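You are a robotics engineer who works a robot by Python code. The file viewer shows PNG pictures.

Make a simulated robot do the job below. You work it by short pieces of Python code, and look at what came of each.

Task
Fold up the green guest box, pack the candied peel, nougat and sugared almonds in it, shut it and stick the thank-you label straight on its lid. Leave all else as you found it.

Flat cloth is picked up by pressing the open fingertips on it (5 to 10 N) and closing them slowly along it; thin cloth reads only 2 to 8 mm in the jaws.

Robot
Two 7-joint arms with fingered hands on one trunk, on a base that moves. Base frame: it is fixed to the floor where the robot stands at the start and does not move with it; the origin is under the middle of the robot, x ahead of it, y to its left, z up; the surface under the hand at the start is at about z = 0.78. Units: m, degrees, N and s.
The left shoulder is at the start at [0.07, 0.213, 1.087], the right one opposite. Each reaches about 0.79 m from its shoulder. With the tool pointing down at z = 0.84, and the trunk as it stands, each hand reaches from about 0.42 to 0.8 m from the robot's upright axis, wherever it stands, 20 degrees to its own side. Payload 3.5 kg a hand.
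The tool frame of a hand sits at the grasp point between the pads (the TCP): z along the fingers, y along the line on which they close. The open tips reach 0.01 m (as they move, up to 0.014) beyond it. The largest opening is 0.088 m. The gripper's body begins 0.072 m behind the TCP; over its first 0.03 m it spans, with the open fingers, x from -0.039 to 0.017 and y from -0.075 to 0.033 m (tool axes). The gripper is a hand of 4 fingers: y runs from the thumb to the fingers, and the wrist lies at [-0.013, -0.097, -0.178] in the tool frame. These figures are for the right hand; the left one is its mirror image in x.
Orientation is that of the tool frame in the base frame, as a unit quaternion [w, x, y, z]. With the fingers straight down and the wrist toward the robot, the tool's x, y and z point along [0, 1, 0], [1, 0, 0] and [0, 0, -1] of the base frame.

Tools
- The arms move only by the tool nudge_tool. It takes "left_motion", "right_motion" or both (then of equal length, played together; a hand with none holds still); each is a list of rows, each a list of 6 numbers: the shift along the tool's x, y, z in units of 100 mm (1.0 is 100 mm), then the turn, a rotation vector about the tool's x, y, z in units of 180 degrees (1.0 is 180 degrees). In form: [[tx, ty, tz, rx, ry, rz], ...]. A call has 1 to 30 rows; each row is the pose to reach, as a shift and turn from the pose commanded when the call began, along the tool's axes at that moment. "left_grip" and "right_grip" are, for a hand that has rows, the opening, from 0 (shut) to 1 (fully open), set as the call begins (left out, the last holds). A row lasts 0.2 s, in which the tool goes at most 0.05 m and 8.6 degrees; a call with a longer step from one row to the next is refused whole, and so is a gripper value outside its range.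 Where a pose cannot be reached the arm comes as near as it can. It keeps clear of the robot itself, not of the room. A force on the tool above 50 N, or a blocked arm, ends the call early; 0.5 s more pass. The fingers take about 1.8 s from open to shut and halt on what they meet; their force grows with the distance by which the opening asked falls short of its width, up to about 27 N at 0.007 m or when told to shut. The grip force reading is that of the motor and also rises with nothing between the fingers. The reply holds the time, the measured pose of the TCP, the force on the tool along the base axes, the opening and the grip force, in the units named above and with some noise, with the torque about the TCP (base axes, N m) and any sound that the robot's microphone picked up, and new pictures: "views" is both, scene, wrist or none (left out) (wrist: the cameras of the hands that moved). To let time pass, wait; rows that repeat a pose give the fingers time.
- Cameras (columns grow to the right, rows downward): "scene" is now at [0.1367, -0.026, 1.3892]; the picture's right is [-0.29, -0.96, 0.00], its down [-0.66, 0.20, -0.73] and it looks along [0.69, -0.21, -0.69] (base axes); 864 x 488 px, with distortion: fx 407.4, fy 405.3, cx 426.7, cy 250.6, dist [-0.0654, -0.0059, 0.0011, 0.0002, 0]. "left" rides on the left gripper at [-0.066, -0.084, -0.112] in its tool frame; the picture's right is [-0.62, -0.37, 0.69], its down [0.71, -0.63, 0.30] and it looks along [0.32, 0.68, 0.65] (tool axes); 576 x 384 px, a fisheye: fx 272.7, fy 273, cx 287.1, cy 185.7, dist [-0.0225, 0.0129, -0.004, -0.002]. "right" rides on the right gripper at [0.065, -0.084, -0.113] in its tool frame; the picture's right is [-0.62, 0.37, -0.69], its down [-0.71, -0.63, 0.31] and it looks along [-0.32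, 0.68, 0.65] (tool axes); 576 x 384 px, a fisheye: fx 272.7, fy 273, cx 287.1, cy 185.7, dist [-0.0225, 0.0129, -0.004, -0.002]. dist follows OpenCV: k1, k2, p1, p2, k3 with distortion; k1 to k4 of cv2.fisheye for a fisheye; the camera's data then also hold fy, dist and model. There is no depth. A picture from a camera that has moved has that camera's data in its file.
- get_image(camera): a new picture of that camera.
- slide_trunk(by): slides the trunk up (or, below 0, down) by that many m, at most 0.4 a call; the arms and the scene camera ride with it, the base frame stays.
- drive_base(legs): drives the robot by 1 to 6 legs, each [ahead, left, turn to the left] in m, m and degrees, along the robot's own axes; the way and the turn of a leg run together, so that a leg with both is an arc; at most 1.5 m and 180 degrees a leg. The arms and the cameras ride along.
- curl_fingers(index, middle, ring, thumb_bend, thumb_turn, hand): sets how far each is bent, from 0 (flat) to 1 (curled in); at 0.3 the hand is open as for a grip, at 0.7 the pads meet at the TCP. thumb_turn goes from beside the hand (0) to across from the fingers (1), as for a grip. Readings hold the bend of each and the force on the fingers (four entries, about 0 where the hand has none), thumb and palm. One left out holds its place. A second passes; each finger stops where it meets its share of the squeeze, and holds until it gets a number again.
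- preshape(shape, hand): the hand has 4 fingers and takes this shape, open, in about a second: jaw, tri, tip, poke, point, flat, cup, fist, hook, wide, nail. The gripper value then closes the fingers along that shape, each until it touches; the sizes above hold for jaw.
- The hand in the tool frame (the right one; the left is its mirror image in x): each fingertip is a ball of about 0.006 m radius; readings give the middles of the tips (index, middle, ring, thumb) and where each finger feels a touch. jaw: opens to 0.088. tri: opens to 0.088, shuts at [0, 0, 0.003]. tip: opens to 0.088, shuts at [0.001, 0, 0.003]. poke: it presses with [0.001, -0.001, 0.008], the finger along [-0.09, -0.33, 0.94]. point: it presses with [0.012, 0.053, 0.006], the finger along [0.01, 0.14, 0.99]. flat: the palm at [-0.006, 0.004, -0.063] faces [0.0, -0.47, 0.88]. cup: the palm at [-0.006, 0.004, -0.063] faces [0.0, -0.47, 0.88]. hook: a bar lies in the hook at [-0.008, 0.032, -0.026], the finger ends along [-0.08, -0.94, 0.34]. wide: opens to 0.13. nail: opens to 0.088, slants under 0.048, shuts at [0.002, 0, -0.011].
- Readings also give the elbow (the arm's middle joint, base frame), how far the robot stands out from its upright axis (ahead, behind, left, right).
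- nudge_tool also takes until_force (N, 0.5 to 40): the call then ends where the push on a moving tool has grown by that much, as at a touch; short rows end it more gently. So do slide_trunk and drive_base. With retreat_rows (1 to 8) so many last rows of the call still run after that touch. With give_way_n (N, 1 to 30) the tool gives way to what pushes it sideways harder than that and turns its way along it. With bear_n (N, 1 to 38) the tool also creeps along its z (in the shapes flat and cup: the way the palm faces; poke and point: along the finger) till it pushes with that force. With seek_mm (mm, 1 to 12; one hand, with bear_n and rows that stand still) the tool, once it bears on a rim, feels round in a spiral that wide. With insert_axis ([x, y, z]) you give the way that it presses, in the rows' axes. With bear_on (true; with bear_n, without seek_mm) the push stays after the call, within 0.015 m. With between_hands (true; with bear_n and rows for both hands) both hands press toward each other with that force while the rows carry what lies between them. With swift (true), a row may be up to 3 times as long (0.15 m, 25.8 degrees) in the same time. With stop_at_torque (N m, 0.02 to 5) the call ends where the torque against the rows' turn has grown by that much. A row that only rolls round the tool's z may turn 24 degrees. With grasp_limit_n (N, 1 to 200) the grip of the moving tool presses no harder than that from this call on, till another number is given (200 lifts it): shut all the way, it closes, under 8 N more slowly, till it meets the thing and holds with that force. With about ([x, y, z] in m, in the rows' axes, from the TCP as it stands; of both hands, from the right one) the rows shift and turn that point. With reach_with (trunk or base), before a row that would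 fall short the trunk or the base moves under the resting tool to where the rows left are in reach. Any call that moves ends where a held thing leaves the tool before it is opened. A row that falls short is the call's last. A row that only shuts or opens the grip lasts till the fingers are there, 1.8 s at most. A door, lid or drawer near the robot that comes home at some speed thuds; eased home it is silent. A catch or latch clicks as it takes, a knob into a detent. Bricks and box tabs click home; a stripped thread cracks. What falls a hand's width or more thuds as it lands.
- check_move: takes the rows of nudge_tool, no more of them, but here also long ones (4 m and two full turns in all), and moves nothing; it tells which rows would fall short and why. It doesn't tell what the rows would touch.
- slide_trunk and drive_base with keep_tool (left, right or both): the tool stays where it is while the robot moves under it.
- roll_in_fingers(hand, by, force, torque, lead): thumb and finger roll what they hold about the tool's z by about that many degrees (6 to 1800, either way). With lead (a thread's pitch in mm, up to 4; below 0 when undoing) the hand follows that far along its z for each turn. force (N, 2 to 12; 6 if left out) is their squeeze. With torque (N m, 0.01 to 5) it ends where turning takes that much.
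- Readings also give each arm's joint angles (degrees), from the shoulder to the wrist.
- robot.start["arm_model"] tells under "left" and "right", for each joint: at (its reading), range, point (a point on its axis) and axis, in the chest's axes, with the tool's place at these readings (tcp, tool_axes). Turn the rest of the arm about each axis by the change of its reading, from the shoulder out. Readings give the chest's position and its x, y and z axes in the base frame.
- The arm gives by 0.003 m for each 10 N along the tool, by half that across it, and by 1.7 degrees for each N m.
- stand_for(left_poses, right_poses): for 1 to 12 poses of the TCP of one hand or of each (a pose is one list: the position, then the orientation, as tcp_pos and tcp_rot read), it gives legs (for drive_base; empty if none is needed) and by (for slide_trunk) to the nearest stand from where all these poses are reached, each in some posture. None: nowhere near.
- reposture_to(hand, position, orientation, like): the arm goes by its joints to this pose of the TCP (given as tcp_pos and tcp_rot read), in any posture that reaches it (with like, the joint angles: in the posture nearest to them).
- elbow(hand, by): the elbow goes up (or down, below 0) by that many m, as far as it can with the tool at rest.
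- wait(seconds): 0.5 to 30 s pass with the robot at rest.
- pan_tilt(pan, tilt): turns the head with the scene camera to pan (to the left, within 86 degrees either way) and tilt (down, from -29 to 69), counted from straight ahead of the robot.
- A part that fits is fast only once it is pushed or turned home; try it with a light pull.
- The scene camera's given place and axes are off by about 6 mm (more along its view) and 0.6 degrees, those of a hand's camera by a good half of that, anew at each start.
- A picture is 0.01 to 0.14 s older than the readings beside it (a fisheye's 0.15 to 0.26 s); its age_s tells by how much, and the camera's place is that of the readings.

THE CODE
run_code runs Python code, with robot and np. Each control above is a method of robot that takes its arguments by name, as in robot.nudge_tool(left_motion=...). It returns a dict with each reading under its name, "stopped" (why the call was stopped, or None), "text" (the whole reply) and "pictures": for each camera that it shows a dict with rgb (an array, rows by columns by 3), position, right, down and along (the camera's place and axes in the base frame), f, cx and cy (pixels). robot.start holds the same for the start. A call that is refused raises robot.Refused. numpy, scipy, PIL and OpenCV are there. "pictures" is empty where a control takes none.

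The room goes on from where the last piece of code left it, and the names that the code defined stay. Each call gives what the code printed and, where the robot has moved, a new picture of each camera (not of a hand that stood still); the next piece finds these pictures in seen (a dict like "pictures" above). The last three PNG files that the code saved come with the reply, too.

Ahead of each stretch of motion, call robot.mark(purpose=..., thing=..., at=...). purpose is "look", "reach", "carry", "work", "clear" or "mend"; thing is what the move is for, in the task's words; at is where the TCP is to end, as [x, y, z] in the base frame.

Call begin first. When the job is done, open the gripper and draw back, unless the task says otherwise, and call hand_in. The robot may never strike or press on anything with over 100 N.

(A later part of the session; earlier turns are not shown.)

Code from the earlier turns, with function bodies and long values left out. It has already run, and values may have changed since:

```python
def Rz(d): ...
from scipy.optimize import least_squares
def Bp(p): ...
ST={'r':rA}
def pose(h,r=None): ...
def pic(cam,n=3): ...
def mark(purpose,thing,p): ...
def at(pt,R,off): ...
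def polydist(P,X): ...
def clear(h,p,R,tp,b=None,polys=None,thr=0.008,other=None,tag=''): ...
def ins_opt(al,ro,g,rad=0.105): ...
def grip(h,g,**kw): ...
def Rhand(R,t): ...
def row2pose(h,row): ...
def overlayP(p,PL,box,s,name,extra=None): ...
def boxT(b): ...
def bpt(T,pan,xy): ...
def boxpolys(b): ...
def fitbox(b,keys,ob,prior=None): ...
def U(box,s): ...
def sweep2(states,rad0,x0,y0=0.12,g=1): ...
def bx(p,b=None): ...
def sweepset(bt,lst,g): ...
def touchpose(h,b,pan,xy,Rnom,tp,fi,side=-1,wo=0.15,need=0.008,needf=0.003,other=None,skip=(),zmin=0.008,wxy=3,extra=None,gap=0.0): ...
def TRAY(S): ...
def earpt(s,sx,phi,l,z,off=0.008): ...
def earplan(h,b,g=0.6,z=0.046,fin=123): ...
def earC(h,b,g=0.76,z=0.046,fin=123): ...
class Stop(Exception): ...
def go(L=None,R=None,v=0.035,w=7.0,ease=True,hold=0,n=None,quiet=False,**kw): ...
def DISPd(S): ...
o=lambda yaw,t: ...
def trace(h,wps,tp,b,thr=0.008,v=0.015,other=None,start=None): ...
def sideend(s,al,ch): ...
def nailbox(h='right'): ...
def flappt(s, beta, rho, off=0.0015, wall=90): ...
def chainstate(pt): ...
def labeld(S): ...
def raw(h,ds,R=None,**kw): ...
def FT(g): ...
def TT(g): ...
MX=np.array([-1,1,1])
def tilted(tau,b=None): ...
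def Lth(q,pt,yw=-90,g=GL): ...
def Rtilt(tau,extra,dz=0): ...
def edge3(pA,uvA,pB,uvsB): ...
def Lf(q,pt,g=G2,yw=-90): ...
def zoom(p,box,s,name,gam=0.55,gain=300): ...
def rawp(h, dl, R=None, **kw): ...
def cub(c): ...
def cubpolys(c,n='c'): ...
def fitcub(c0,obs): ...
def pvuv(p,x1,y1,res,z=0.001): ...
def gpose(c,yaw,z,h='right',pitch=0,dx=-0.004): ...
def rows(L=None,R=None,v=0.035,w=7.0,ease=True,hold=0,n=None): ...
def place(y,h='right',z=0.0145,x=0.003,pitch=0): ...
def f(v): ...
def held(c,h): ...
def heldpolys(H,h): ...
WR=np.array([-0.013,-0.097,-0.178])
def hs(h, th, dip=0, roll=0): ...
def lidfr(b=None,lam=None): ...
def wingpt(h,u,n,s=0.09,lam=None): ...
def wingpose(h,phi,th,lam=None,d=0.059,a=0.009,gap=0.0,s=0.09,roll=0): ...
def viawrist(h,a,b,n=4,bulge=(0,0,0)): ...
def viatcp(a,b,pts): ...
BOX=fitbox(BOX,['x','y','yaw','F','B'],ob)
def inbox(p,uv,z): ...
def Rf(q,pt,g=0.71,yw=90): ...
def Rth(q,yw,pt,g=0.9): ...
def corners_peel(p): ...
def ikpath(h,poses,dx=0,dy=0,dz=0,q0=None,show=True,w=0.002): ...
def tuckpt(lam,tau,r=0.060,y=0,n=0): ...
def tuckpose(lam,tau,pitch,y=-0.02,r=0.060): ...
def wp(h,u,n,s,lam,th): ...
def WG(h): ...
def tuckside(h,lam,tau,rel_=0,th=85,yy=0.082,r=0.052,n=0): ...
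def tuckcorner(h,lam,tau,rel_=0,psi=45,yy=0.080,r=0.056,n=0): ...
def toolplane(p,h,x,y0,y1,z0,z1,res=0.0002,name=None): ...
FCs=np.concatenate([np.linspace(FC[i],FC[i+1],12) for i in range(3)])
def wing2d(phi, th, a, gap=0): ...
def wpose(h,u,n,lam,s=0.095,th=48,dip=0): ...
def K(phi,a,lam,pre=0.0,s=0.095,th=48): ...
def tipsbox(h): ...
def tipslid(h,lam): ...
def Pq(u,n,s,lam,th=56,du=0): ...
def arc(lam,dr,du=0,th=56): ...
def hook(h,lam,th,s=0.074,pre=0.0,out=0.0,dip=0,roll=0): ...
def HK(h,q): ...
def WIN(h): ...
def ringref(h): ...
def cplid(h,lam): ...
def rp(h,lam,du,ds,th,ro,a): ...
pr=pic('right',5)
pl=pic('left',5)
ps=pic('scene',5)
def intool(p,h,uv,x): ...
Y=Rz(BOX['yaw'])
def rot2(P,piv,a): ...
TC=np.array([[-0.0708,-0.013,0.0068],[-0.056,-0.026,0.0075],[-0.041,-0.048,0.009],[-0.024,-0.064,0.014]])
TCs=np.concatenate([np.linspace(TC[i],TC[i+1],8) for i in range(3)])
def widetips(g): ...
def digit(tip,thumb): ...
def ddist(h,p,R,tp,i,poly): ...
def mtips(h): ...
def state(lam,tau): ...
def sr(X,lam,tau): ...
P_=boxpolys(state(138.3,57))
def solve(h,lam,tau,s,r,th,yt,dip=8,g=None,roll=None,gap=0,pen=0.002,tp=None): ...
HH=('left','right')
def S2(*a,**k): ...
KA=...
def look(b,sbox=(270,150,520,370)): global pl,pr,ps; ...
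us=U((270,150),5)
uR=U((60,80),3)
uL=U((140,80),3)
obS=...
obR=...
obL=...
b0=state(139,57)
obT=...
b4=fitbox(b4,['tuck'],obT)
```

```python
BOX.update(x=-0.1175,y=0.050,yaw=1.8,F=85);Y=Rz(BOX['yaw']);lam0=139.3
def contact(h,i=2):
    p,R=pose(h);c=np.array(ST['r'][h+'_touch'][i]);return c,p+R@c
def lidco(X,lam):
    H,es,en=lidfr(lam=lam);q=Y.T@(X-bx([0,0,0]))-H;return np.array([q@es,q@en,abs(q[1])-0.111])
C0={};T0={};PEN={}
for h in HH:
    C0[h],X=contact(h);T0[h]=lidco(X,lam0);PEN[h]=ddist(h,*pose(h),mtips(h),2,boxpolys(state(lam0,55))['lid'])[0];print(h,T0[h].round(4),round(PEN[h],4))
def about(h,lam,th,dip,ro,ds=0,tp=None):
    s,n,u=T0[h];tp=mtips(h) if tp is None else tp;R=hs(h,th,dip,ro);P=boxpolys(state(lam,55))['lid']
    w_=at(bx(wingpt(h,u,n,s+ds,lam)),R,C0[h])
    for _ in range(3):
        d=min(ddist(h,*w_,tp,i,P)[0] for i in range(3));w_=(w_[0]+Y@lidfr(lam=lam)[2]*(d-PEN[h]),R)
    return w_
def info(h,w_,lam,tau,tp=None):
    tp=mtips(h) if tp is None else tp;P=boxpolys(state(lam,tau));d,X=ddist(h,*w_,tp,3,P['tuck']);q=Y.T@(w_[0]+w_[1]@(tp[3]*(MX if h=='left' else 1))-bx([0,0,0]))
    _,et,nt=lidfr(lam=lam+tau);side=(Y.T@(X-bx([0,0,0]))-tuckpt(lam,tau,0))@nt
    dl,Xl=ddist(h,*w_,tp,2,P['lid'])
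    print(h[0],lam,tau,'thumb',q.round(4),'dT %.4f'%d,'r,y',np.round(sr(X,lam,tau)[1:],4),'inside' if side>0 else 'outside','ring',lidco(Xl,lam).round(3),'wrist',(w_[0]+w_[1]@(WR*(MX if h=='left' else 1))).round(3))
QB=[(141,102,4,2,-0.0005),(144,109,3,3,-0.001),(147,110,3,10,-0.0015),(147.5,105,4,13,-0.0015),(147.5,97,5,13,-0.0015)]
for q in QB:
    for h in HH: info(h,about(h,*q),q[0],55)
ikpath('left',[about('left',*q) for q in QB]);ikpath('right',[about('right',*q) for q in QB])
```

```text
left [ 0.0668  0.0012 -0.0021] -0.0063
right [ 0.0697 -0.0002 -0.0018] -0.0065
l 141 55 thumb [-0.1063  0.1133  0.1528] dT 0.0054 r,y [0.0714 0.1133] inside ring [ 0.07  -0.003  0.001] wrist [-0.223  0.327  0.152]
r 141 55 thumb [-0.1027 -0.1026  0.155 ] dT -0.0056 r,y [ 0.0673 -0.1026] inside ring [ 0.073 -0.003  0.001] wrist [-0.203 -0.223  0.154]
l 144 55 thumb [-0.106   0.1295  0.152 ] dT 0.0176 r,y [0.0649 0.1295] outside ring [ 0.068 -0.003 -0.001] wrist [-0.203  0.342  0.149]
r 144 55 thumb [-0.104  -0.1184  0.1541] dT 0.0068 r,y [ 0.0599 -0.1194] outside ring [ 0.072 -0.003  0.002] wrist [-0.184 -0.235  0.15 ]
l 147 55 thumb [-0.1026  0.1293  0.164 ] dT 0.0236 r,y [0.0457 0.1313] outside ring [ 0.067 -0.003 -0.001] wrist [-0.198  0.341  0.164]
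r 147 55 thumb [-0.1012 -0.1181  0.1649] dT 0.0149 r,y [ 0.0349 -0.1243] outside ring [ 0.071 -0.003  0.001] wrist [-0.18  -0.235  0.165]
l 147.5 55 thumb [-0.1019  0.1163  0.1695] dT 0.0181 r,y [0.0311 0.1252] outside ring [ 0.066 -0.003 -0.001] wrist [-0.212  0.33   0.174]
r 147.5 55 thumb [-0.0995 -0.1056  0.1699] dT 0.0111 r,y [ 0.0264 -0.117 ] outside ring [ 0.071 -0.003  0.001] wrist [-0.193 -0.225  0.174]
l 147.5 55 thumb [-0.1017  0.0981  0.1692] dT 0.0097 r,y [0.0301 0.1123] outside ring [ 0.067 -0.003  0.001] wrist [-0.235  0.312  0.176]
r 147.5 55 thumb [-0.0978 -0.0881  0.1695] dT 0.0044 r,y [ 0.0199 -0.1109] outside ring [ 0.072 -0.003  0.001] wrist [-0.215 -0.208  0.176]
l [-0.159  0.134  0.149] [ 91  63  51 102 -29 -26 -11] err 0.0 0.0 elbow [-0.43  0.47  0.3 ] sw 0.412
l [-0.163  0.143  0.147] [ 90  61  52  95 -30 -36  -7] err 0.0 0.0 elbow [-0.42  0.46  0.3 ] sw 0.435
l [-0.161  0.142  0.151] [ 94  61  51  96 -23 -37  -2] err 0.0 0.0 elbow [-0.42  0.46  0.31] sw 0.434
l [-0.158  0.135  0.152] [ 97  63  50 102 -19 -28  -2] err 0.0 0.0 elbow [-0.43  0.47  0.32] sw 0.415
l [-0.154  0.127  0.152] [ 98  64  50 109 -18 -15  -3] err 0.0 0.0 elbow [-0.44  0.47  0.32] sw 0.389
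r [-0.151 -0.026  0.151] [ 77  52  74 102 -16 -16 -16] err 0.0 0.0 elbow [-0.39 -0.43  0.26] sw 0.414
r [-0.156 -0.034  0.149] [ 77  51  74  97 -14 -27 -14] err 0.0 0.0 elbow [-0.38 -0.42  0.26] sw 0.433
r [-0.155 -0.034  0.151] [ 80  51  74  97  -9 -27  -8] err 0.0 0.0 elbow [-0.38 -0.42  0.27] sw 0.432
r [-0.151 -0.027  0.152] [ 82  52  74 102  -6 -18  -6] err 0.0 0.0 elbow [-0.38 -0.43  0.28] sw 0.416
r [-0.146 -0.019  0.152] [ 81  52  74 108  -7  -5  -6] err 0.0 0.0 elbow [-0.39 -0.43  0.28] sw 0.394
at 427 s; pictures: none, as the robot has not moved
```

```python
QL=[(140,101,4,1,-0.0005),(143.5,107,3,1,-0.001),(147,108,3,7,-0.0015),(147,103,4,9,-0.0015),(147,97,5,8.5,-0.0015)]
QRr=[(140,104,4,0,-0.0005),(143.5,112,3,0,-0.001),(147,113,3,7,-0.0015),(147,108,4,9,-0.0015),(147,102,5,8.5,-0.0015)]
for h,Q in (('left',QL),('right',QRr)):
    for q in Q: info(h,about(h,*q),q[0],55)
wl=[about('left',*q) for q in QL];wr=[about('right',*q) for q in QRr]
go(L=wl[:3],R=wr[:3],v=0.006,w=3,hold=2)
look(state(147,55))
```

```text
l 140 55 thumb [-0.106   0.1112  0.1515] dT 0.0060 r,y [0.0736 0.1112] inside ring [ 0.07  -0.003  0.001] wrist [-0.226  0.325  0.15 ]
l 143.5 55 thumb [-0.1072  0.1256  0.1481] dT 0.0150 r,y [0.0659 0.1267] inside ring [ 0.069 -0.003  0.001] wrist [-0.21   0.338  0.144]
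l 147 55 thumb [-0.1054  0.126   0.1576] dT 0.0181 r,y [0.0554 0.126 ] outside ring [ 0.067 -0.003 -0.001] wrist [-0.206  0.339  0.156]
l 147 55 thumb [-0.1051  0.1134  0.1615] dT 0.0119 r,y [0.0447 0.1188] outside ring [ 0.067 -0.003  0.001] wrist [-0.22   0.327  0.164]
l 147 55 thumb [-0.1053  0.0994  0.1602] dT 0.0038 r,y [0.0396 0.1106] outside ring [ 0.068 -0.003  0.001] wrist [-0.238  0.313  0.165]
r 140 55 thumb [-0.103  -0.1076  0.1517] dT 0.0026 r,y [ 0.0705 -0.1076] inside ring [ 0.074 -0.003  0.002] wrist [-0.197 -0.227  0.15 ]
r 143.5 55 thumb [-0.1044 -0.1259  0.1482] dT 0.0141 r,y [ 0.0631 -0.1268] inside ring [ 0.072 -0.003  0.002] wrist [-0.175 -0.241  0.143]
r 147 55 thumb [-0.1026 -0.1257  0.1588] dT 0.0178 r,y [ 0.0475 -0.1275] outside ring [ 0.071 -0.003  0.002] wrist [-0.172 -0.24   0.157]
r 147 55 thumb [-0.1023 -0.1135  0.1624] dT 0.0108 r,y [ 0.0369 -0.1202] outside ring [ 0.071 -0.003  0.001] wrist [-0.187 -0.231  0.164]
r 147 55 thumb [-0.1025 -0.1     0.161 ] dT 0.0030 r,y [ 0.036  -0.1098] outside ring [ 0.072 -0.003  0.001] wrist [-0.205 -0.22   0.166]
t 429.4 stopped: None
left p [-0.1624  0.1388  0.1479] ypr [-16.1  -6.9 -87.3] F [0.6 0.2 2.5] w 0.1295 ff [0.1, 0.0, 2.2, 0.1, 0.0, 0.1] q [ 92.  61.  51.  98. -27. -34.  -5.]
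right p [-0.1595 -0.0368  0.1499] ypr [23.9 -6.7 87.1] F [ 0.4 -0.6  2.5] w 0.1294 ff [0.0, 0.1, 2.2, 0.1, 0.1, 0.0] q [ 80.  50.  73.  96. -12. -31. -11.]
  > left_mean force: [1.15, 0.44, 2.34]
  > left_touch: [-, -, [0.0292, 0.06, -0.037], -]
  > right_mean force: [0.49, -0.36, 2.52]
  > right_touch: [-, -, [-0.0263, 0.0686, -0.0137], -]
at 429 s; pictures: scene, right, left, s.png, r.png, l.png
```

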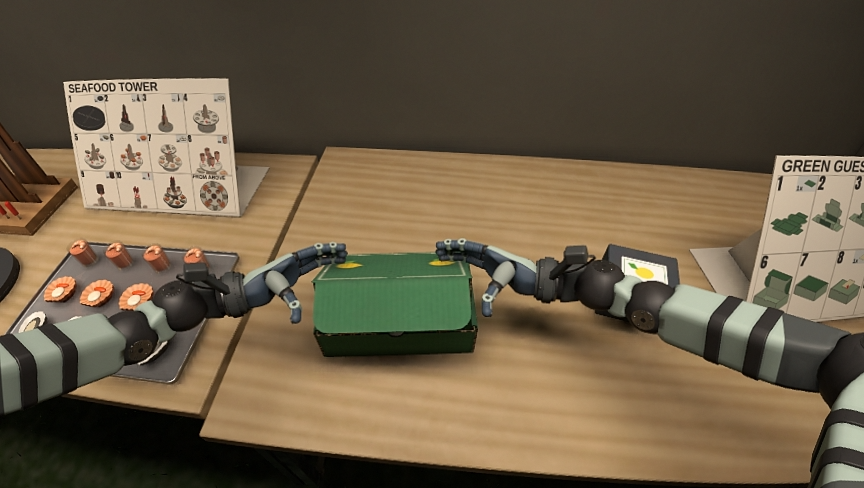

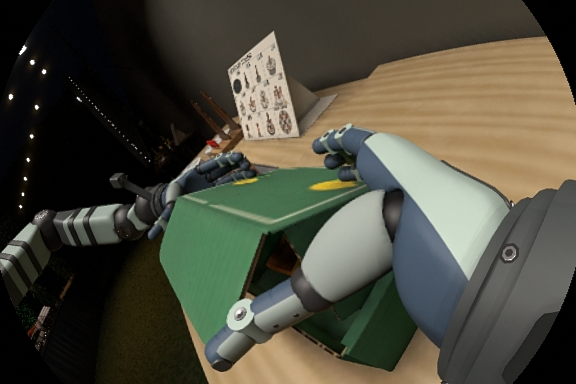

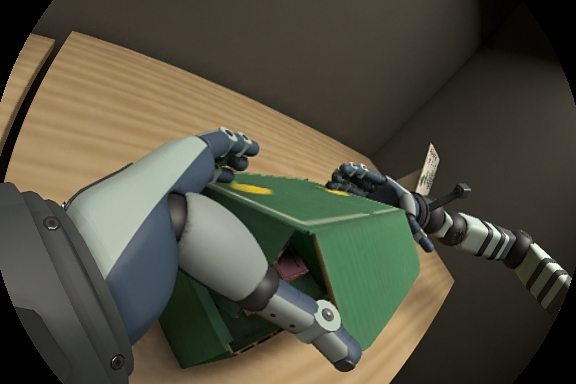

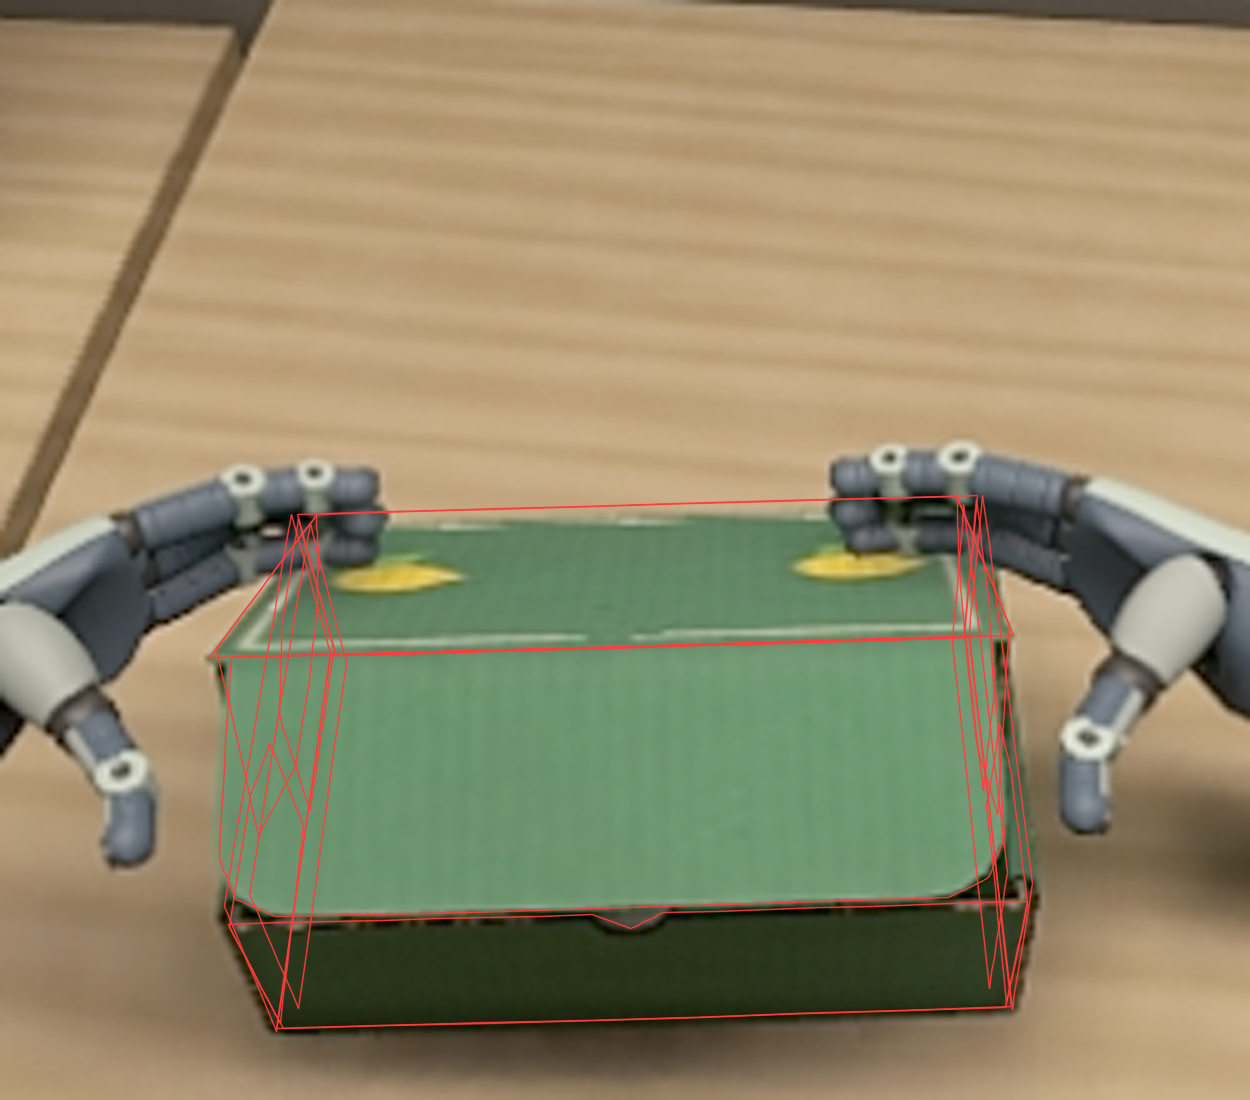

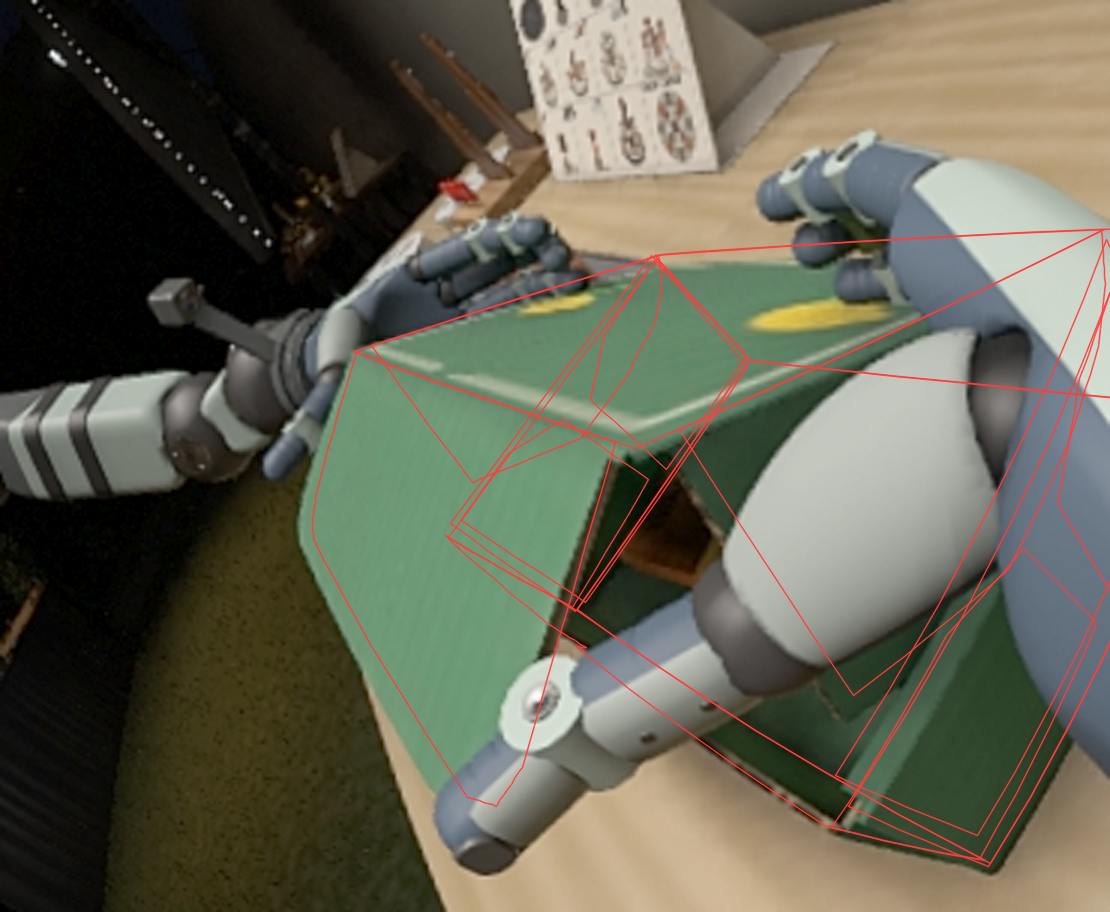

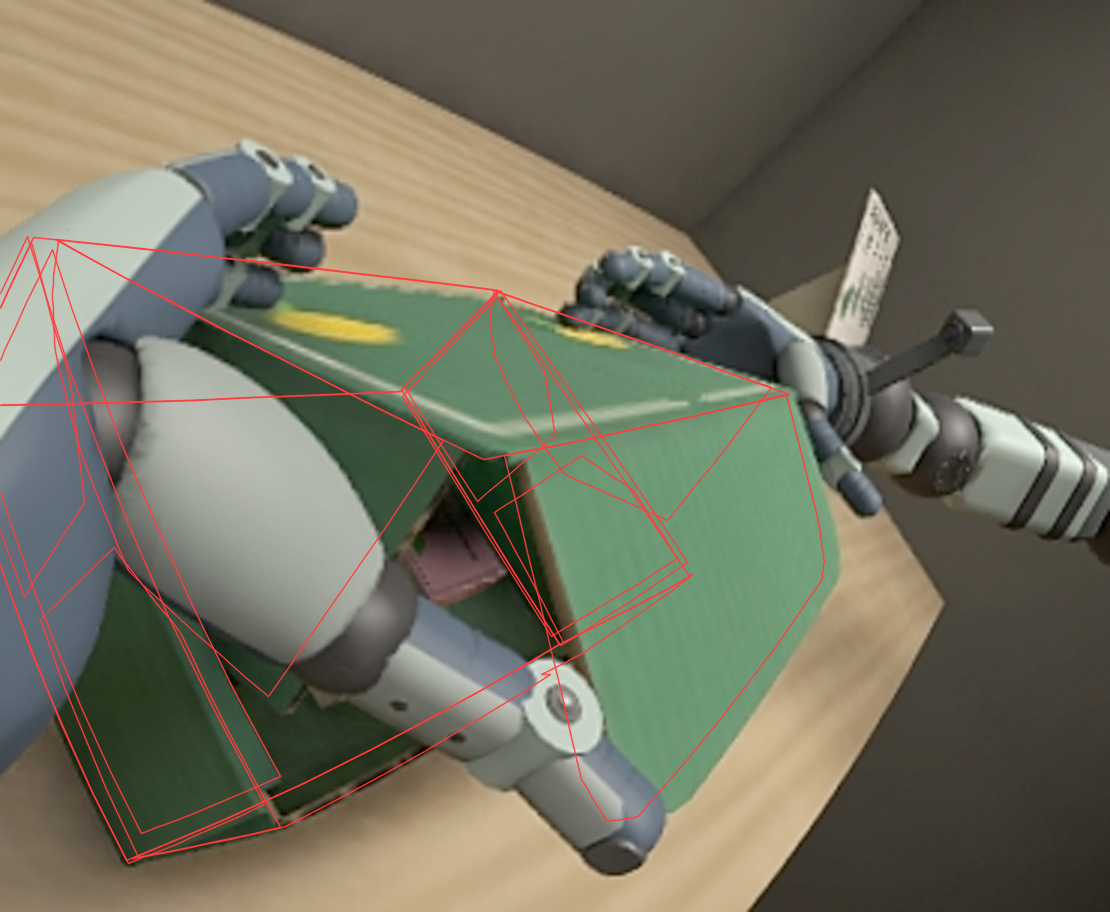

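```python
from scipy.optimize import brentq
def about2(h,lam,th,dip,ro,tp,ds=0,k=None):
    # ring finger's material point k stays at its place on the lid
    sg=MX if h=='left' else 1;R=hs(h,th,dip,ro);P=boxpolys(state(lam,55))['lid'];s,n,u=T0[h]
    w_=at(bx(wingpt(h,u,n,s+ds,lam)),R,digit(tp[2],False)[KR[h],:3]*sg)
    for _ in range(3):
        d=min(ddist(h,*w_,tp,i,P)[0] for i in range(3));w_=(w_[0]+Y@lidfr(lam=lam)[2]*(d-PEN[h]),R)
    return w_
def anchor(lam):
    global KR;KR={}
    for h in HH:
        p,R=pose(h);D=digit(mtips(h)[2],False)[:,:3]*(MX if h=='left' else 1);Wd=p+D@R.T
        us_=np.array([lidco(X,lam)[2] for X in Wd]);KR[h]=int(np.abs(us_+0.003).argmin());T0[h]=lidco(Wd[KR[h]],lam)
        PEN[h]=min(ddist(h,p,R,mtips(h),i,boxpolys(state(lam,55))['lid'])[0] for i in range(3));print(h,KR[h],T0[h].round(4),round(PEN[h],4))
anchor(147)
def sdT(h,w_,tp,lam,tau):
    # signed clearance of the thumb from the tuck (outer side positive), contact r
    D=digit(tp[3],True)
    if h=='left': D[:,0]*=-1
    q=(w_[0]+D[:,:3]@w_[1].T-bx([0,0,0]))@Y;_,et,nt=lidfr(lam=lam+tau);q0=q-tuckpt(lam,tau,0);nn=-(q0@nt);ey=np.maximum(np.abs(q[:,1])-0.102,0)
    rr=D[:,3]+0.001-0.0015;ok=ey<rr;d=np.where(ok,nn-np.sqrt(np.maximum(rr**2-ey**2,0)),1);k=d.argmin();return d[k],q0[k]@et,q[k,1],q[0]
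def fitroll(h,lam,tau,th,dip,g,tp=None,ds=0):
    tp=widetips(g) if tp is None else tp
    ro=brentq(lambda ro:sdT(h,about2(h,lam,th,dip,ro,tp,ds),tp,lam,tau)[0],-35,20,xtol=0.02);w_=about2(h,lam,th,dip,ro,tp,ds);return w_,ro,sdT(h,w_,tp,lam,tau)
for h,th in (('left',94),('right',99)):
    for lam,tau,g,dth in ((147,55,1,0),(147,63,1,0),(147,70,1,0),(147,70,0.95,1),(147,80,0.9,2),(147.5,90,0.84,3),(148,98,0.79,4)):
        try:
            w_,ro,o=fitroll(h,lam,tau,th+dth,5,g);print(h[0],lam,tau,g,'roll %.1f r %.4f y %.4f'%(ro,o[1],o[2]),'tip',o[3].round(4))
        except Exception as e: print(h,tau,g,e)
```

```text
left 19 [ 0.0672 -0.0026 -0.003 ] -0.0071
right 25 [ 0.072  -0.0036 -0.002 ] -0.0067
l 147 55 1 roll 5.6 r 0.0430 y 0.1033 tip [-0.1057  0.0913  0.1533]
l 147 63 1 roll 1.4 r 0.0475 y 0.1042 tip [-0.1079  0.0923  0.1439]
l 147 70 1 roll -3.0 r 0.0528 y 0.1051 tip [-0.1093  0.0933  0.134 ]
l 147 70 0.95 roll -2.0 r 0.0478 y 0.1067 tip [-0.1042  0.0944  0.1364]
l 147 80 0.9 roll -8.3 r 0.0562 y 0.1059 tip [-0.1005  0.0969  0.1231]
l 147.5 90 0.84 roll -16.1 r 0.0637 y 0.1065 tip [-0.0947  0.099   0.1078]
l 148 98 0.79 roll -23.7 r 0.0718 y 0.1067 tip [-0.088   0.101   0.0942]
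r 147 55 1 roll 4.1 r 0.0428 y -0.1053 tip [-0.1063 -0.0947  0.1523]
r 147 63 1 roll -0.6 r 0.0475 y -0.1064 tip [-0.1082 -0.096   0.1424]
r 147 70 1 roll -5.5 r 0.0551 y -0.1060 tip [-0.1093 -0.0971  0.1319]
r 147 70 0.95 roll -4.5 r 0.0506 y -0.1068 tip [-0.105  -0.0975  0.1342]
r 147 80 0.9 roll -11.3 r 0.0596 y -0.1058 tip [-0.1013 -0.0994  0.1206]
r 147.5 90 0.84 roll -19.3 r 0.0671 y -0.1056 tip [-0.0954 -0.1005  0.1056]
r 148 98 0.79 roll -26.9 r 0.0730 y -0.1068 tip [-0.0888 -0.1015  0.0928]
at 429 s; pictures: none, as the robot has not moved
```

```python
def fitrg(h,lam,tau,th,dip,r):
    g=brentq(lambda g:fitroll(h,lam,tau,th,dip,g)[2][1]-r,0.6,1.0,xtol=0.003) if fitroll(h,lam,tau,th,dip,1.0)[2][1]>r else 1.0
    return (g,)+fitroll(h,lam,tau,th,dip,g)
def fitrg2(h,lam,tau,th,dip,r):
    best=None
    for g in np.arange(1,0.6,-0.01):
        try: o=fitroll(h,lam,tau,th,dip,g)
        except Exception: continue
        if o[2][1]<=r and o[2][0]<0.001: return (g,)+o
TH={'left':94,'right':98}
for h in HH:
    for lam,tau in ((147,62),(147,72),(147,84),(148,98)):
        g,w_,ro,o=fitrg2(h,lam,tau,TH[h],5,0.046);print(h[0],lam,tau,'g %.2f roll %.1f r %.4f y %.4f'%(g,ro,o[1],o[2]),'tip',o[3].round(4))
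W1={h:[about2(h,147,TH[h]+7,4,9,widetips(1)),about2(h,147,TH[h],5,9,widetips(1)),fitroll(h,147,60,TH[h],5,1.0)[0]] for h in HH}
go(L=W1['left'],R=W1['right'],v=0.007,w=3,hold=2)
look(state(147,60))
```

```text
l 147 62 g 0.99 roll 2.3 r 0.0457 y 0.1040 tip [-0.1064  0.0919  0.1458]
l 147 72 g 0.93 roll -1.4 r 0.0453 y 0.1045 tip [-0.1018  0.0917  0.1377]
l 147 84 g 0.85 roll -5.8 r 0.0454 y 0.1051 tip [-0.0947  0.0912  0.1288]
l 148 98 g 0.74 roll -11.6 r 0.0450 y 0.1057 tip [-0.0847  0.0907  0.1182]
r 147 62 g 1.00 roll 0.8 r 0.0458 y -0.1042 tip [-0.1074 -0.0934  0.1454]
r 147 72 g 0.94 roll -3.2 r 0.0460 y -0.1042 tip [-0.1033 -0.0926  0.1369]
r 147 84 g 0.85 roll -7.6 r 0.0455 y -0.1038 tip [-0.096  -0.0909  0.1286]
r 148 98 g 0.73 roll -13.4 r 0.0433 y -0.1066 tip [-0.0862 -0.0891  0.1187]
t 431.7 stopped: None
left p [-0.1587  0.1226  0.1427] ypr [ -1.9  -3.7 -85.1] F [-0.6  0.7  0.8] w 0.1295 ff [0.0, 0.1, 0.0, 0.0, 0.0, 0.0] q [ 93.  64.  49. 110. -28. -12. -13.]
right p [-0.1547 -0.022   0.1421] ypr [ 9.7 -2.6 84.8] F [-1.1 -1.4  2.1] w 0.1295 ff [0.1, 0.1, 0.0, 0.0, 2.2, 0.0] q [ 77.  53.  73. 107. -16.  -9. -18.]
  > left_mean force: [0.01, 0.5, -0.14]
  > right_mean force: [-0.85, -0.17, 1.92]
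  > right_touch: [-, -, -, [-0.0039, -0.046, -0.0271]]
at 432 s; pictures: scene, right, left, s.png, r.png, l.png
```

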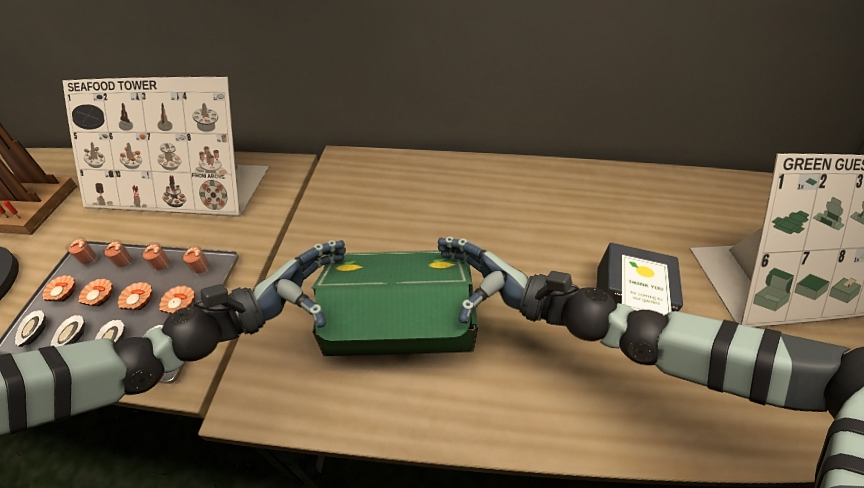

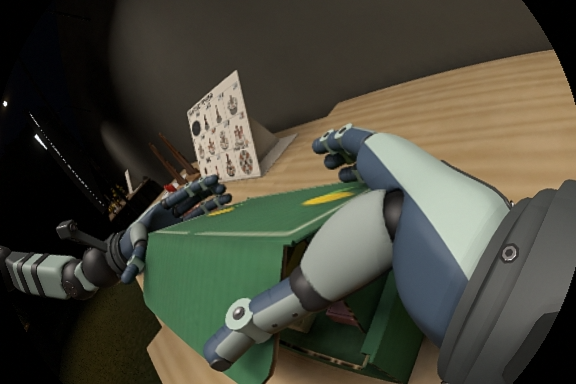

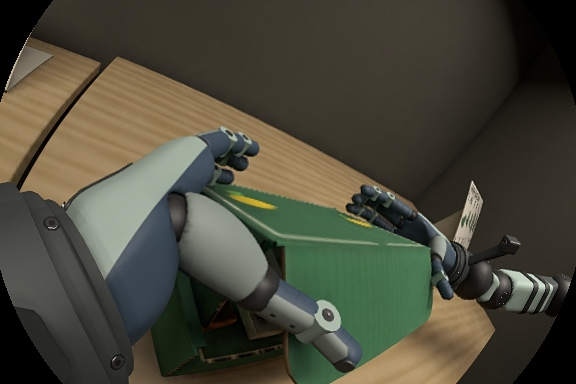

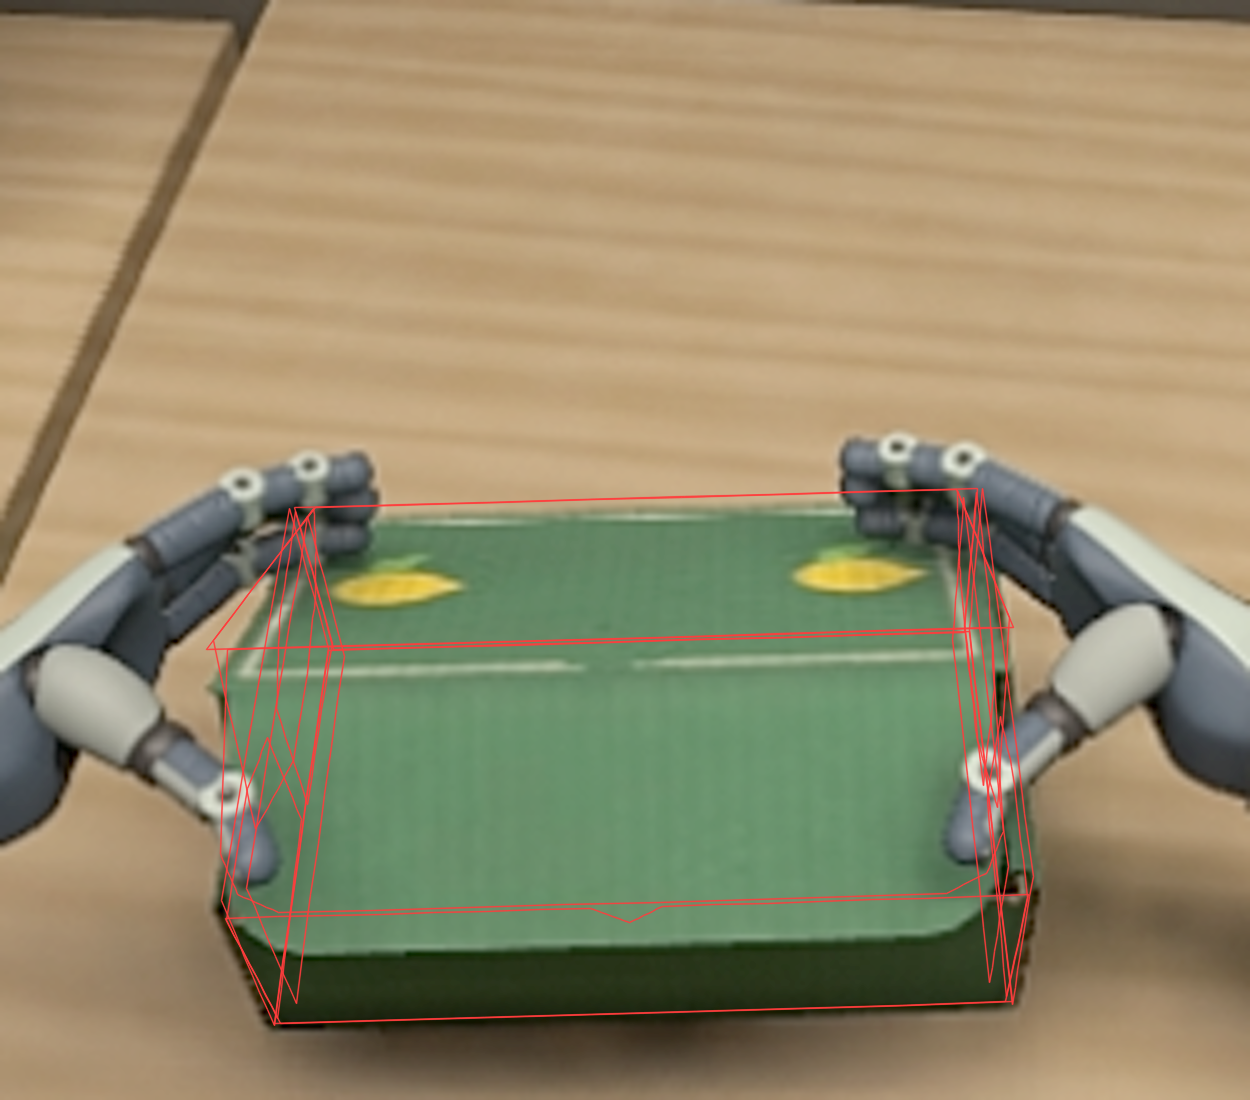

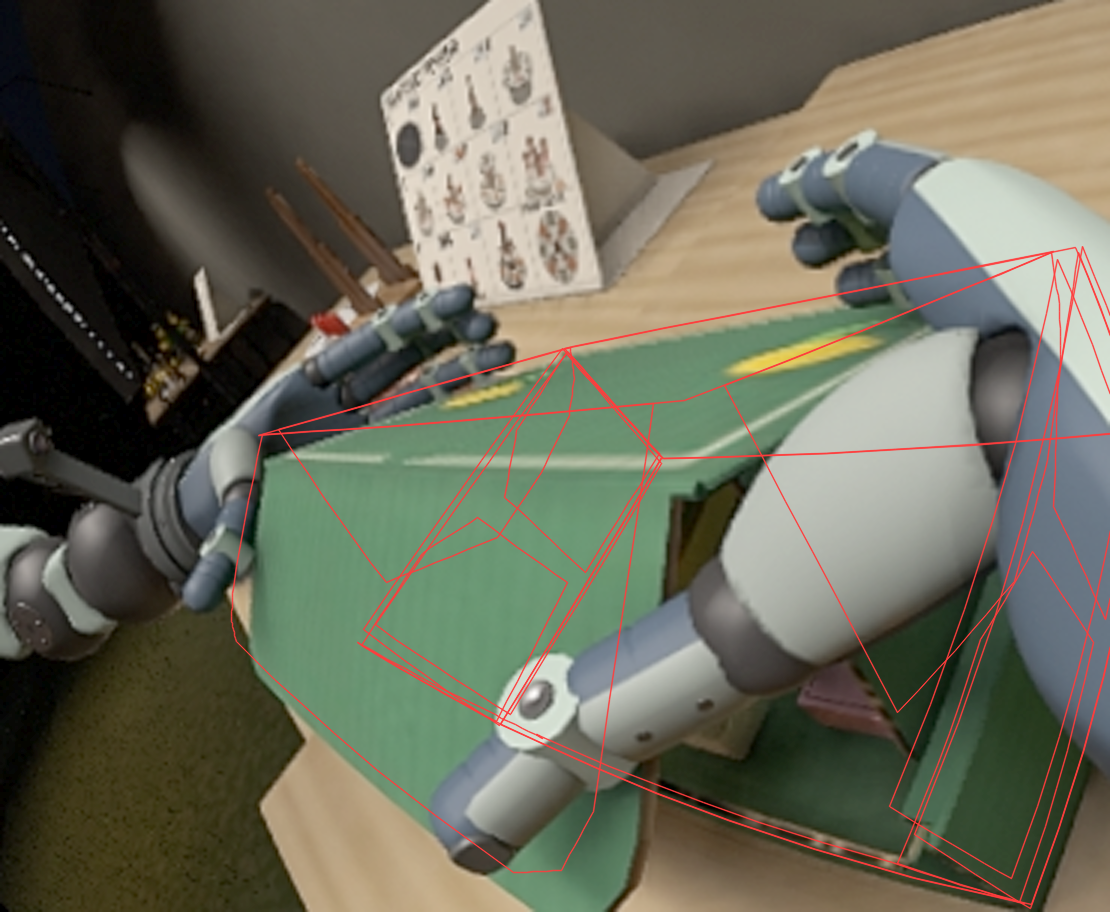

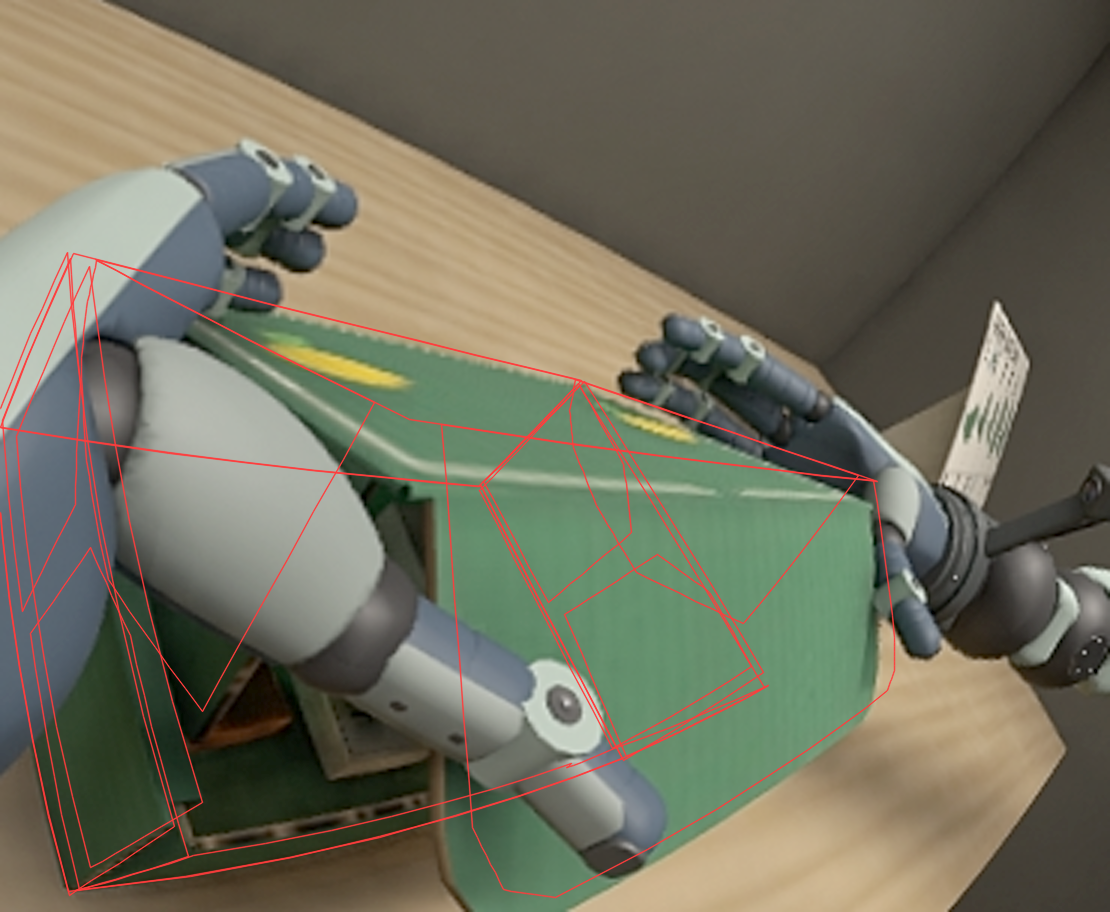

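```python
us=U((270,150),5);uR=U((60,80),3);uL=U((140,80),3)
obS=[(ps,'lid',(0.306,0.111),us(209,688)),(ps,'lid',(0.306,-0.111),us(1012,668)),(ps,'base',(-0.078,0.121),us(270,1026)),(ps,'base',(-0.078,-0.121),us(1016,1003)),(ps,'tuck',(0.378,0.089),us(292,955)),(ps,'tuck',(0.378,-0.089),us(935,934))]
obR=[(pr,'lid',(0.306,-0.111),uR(700,490)),(pr,'tuck',(0.306,-0.105),uR(676,500)),(pr,'tuck',(0.362,-0.105),uR(640,872)),(pr,'F',(-0.156,-0.118),uR(915,858)),(pr,'lid',(0.306,0.111),uR(266,459))]
obL=[(pl,'lid',(0.306,0.111),uL(408,490)),(pl,'tuck',(0.306,0.105),uL(430,500)),(pl,'tuck',(0.362,0.105),uL(444,878)),(pl,'F',(-0.156,0.118),uL(188,846)),(pl,'lid',(0.306,-0.111),uL(872,503))]
b0=state(151,60);BF={}
for nm,ob,keys in (('S',obS,['x','y','yaw','lid','tuck']),('right',obR,['x','y','z','lid','tuck']),('left',obL,['x','y','z','lid','tuck'])): BF[nm]=fitbox(b0,keys,ob)
c,X=contact('right',3)
for nm in ('S','right'):
    bb=BF[nm];T=np.linalg.inv(boxT(bb)['tuck']);print(nm,(T@np.r_[X,1]).round(4))
for h in HH:
    p,R=pose(h);X=p+R@(c*(MX if h=='left' else 1));print(h,(np.linalg.inv(boxT(BF['S'])['tuck'])@np.r_[X,1]).round(4),(np.linalg.inv(boxT(BF[h])['tuck'])@np.r_[X,1]).round(4),mtips(h)[3])
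```

```text
{'x': -0.1175, 'y': 0.0503, 'yaw': 1.7604, 'lid': 62.5836, 'tuck': 64.7904} res [0.7 0.3 0.2 0.5 0.7 1.1]
{'x': -0.1173, 'y': 0.0498, 'z': 0.0019, 'lid': 63.1148, 'tuck': 58.7619} res [2.  3.4 0.4 8.5 2.9]
{'x': -0.117, 'y': 0.0496, 'z': 0.0046, 'lid': 63.0338, 'tuck': 57.9955} res [3.4 2.2 0.1 5.2 1.7]
S [ 0.3332 -0.1046 -0.0088  1.    ]
right [ 0.3339 -0.104  -0.0054  1.    ]
left [ 0.3339  0.1037 -0.011   1.    ] [ 0.3366  0.1045 -0.0048  1.    ] [ 0.0001 -0.0718 -0.0131]
right [ 0.3332 -0.1046 -0.0088  1.    ] [ 0.3339 -0.104  -0.0054  1.    ] [ 0.0012 -0.0702 -0.0134]
at 432 s; pictures: none, as the robot has not moved
```

```python
TCs[:,2]=np.interp(np.arange(24),[0,7,11,23],[0.0075,0.0105,0.010,0.014])
for h in HH: print(h,sdT(h,pose(h),mtips(h),152.1,60)[:3],[round(ddist(h,*pose(h),mtips(h),i,boxpolys(state(152.1,60))['lid'])[0],4) for i in range(3)])
PT={h:sdT(h,pose(h),mtips(h),152.1,60)[0] for h in HH};PT['left']-=0.001
def plan(h,lam,tau,th,dip,r=None,g=None,s=None,lamr=None,tp=None):
    # unknowns: roll and ring shift (g given) or roll and g (s given)
    lamr=lamr or lam
    def mk(v):
        gg=g if g is not None else v[1];ds=(v[1]*0.1 if g is not None else s-T0[h][0]);t=widetips(gg) if tp is None else tp
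        return about2(h,lamr,th,dip,v[0]*100,t,ds),t,gg,T0[h][0]+ds
    def f(v):
        w_,t,gg,ss=mk(v);D=digit(t[3],True)
        d,_,_,_=sdT(h,w_,t,lam,tau)
        X=w_[0]+w_[1]@(D[7,:3]*(MX if h=='left' else 1))
        return np.array([min(d,0.03)-PT[h],sr(X,lam,tau)[1]-r])*1000
    so=least_squares(f,[-0.12,0.1 if g is not None else 0.85],diff_step=1e-2,x_scale=[.1,.1]);w_,t,gg,ss=mk(so.x)
    o=sdT(h,w_,t,lam,tau);print(h[0],lam,tau,'g %.3f roll %.1f s %.4f err %.2f'%(gg,so.x[0]*100,ss,np.abs(so.fun).max()),'contact r,y',np.round(o[1:3],4),'tip',o[3].round(4),'wrist',(w_[0]+w_[1]@(WR*(MX if h=='left' else 1))).round(3))
    return w_,gg,ss
for h in HH:
    X=pose(h)[0]+pose(h)[1]@(digit(mtips(h)[3],True)[7,:3]*(MX if h=='left' else 1));print(h,'IP r now',sr(X,152.1,60)[1])
    w_,gg,ss=plan(h,150,62,TH[h],5,r=0.052,g=1,lamr=149)
    for lam,tau,r_ in ((149,72,0.051),(149,84,0.049),(149,97,0.047),(158,97,0.047)): plan(h,lam,tau,TH[h]+(tau-62)*0.05,5,r=r_,s=ss)
```

```text
left (np.float64(0.008763746799208286), np.float64(0.034483307191326286), np.float64(0.10341599820899114)) [np.float64(0.0197), np.float64(0.0086), np.float64(-0.0027)]
right (np.float64(0.006924056497444276), np.float64(0.03226647982603114), np.float64(-0.10424301340211775)) [np.float64(0.0201), np.float64(0.008), np.float64(-0.0028)]
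left IP r now 0.03448330719132628
l 150 62 g 1.000 roll -1.6 s 0.0794 err 0.00 contact r,y [0.052  0.1048] tip [-0.1208  0.093   0.1416] wrist [-0.261  0.306  0.142]
l 149 72 g 0.933 roll -4.6 s 0.0794 err 0.00 contact r,y [0.051  0.1061] tip [-0.1149  0.0935  0.1352] wrist [-0.257  0.31   0.135]
l 149 84 g 0.840 roll -9.8 s 0.0794 err 0.00 contact r,y [0.049  0.1077] tip [-0.1063  0.0941  0.1253] wrist [-0.25   0.316  0.121]
l 149 97 g 0.730 roll -15.2 s 0.0794 err 0.00 contact r,y [0.047 0.109] tip [-0.0952  0.0944  0.1171] wrist [-0.242  0.322  0.109]
l 158 97 g 0.720 roll -24.7 s 0.0794 err 0.00 contact r,y [0.0482 0.1081] tip [-0.0978  0.0955  0.0895] wrist [-0.241  0.324  0.075]
right IP r now 0.03226647982603114
r 150 62 g 1.000 roll -3.7 s 0.0847 err 0.00 contact r,y [ 0.052  -0.1051] tip [-0.121  -0.0944  0.1403] wrist [-0.232 -0.216  0.14 ]
r 149 72 g 0.927 roll -6.7 s 0.0847 err 0.00 contact r,y [ 0.051  -0.1056] tip [-0.1152 -0.094   0.1342] wrist [-0.228 -0.22   0.132]
r 149 84 g 0.830 roll -12.0 s 0.0847 err 0.00 contact r,y [ 0.049  -0.1062] tip [-0.107  -0.0934  0.1249] wrist [-0.222 -0.224  0.12 ]
r 149 97 g 0.718 roll -17.5 s 0.0847 err 0.00 contact r,y [ 0.047  -0.1065] tip [-0.0968 -0.0926  0.1171] wrist [-0.213 -0.229  0.107]
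r 158 97 g 0.713 roll -27.0 s 0.0847 err 0.00 contact r,y [ 0.047  -0.1073] tip [-0.1    -0.0934  0.0896] wrist [-0.212 -0.229  0.073]
at 432 s; pictures: none, as the robot has not moved
```

```python
PA={h:plan(h,150.5,61,TH[h],5,r=0.051,g=1,lamr=149) for h in HH}
go(L=[PA['left'][0]],R=[PA['right'][0]],v=0.005,w=2,quiet=True)
PB={h:plan(h,149.5,72,TH[h]+0.5,5,r=0.050,s=PA[h][2],lamr=149) for h in HH}
go(L=[PB['left'][0]],R=[PB['right'][0]],n=3,ease=False,hold=3,left_grip=float(PB['left'][1]),right_grip=float(PB['right'][1]),grasp_limit_n=200)
for h in HH: print(h,mtips(h).round(4),widetips(PB[h][1]).round(4)[2:])
look(state(149.5,72))
```

```text
l 150.5 61 g 1.000 roll -1.6 s 0.0793 err 0.00 contact r,y [0.051  0.1048] tip [-0.1207  0.093   0.1415] wrist [-0.26   0.306  0.142]
r 150.5 61 g 1.000 roll -3.7 s 0.0845 err 0.00 contact r,y [ 0.051  -0.1051] tip [-0.121  -0.0944  0.1401] wrist [-0.232 -0.216  0.14 ]
l 149.5 72 g 0.930 roll -5.0 s 0.0793 err 0.00 contact r,y [0.05   0.1062] tip [-0.1145  0.0936  0.1342] wrist [-0.256  0.31   0.133]
r 149.5 72 g 0.923 roll -7.2 s 0.0845 err 0.00 contact r,y [ 0.05   -0.1057] tip [-0.1148 -0.094   0.1332] wrist [-0.228 -0.22   0.131]
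t 434.6 stopped: stopped in row 6 (right hand): the held thing left the tool; the commanded pose is now the measured one
left p [-0.1697  0.1263  0.1402] ypr [ -3.3   5.1 -85. ] F [0.3 0.3 0. ] w 0.1228 ff [0.0, 0.0, 0.3, 0.1, 0.3, 0.0] q [ 89.  64.  48. 109. -36. -15. -21.]
right p [-0.1664 -0.0255  0.1389] ypr [11.1  7.4 84.6] F [ 0.3 -0.7  1.1] w 0.121 ff [0.0, 0.0, 1.3, 0.1, 0.4, 0.0] q [ 74.  53.  71. 106. -24. -13. -28.]
  > left_mean force: [-0.7, 0.18, 0.69]
  > right_mean force: [-0.4, -0.71, 1.33]
  > right_touch: [-, -, [-0.0282, 0.0537, -0.0389], -]
Traceback (most recent call last):
  File "code196", line 4, in <module>
    go(L=[PB['left'][0]],R=[PB['right'][0]],n=3,ease=False,hold=3,left_grip=float(PB['left'][1]),right_grip=float(PB['right'][1]),grasp_limit_n=200)
    ~~^^^^^^^^^^^^^^^^^^^^^^^^^^^^^^^^^^^^^^^^^^^^^^^^^^^^^^^^^^^^^^^^^^^^^^^^^^^^^^^^^^^^^^^^^^^^^^^^^^^^^^^^^^^^^^^^^^^^^^^^^^^^^^^^^^^^^^^^^^^^^^
  File "code63", line 6, in go
    if r['stopped'] and not ('until_force' in kw and 'as much as was asked' in r['stopped']): raise Stop(r['stopped'])
                                                                                              ^^^^^^^^^^^^^^^^^^^^^^^^
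Stop: stopped in row 6 (right hand): the held thing left the tool; the commanded pose is now the measured one
at 435 s; pictures: scene, right, left
```

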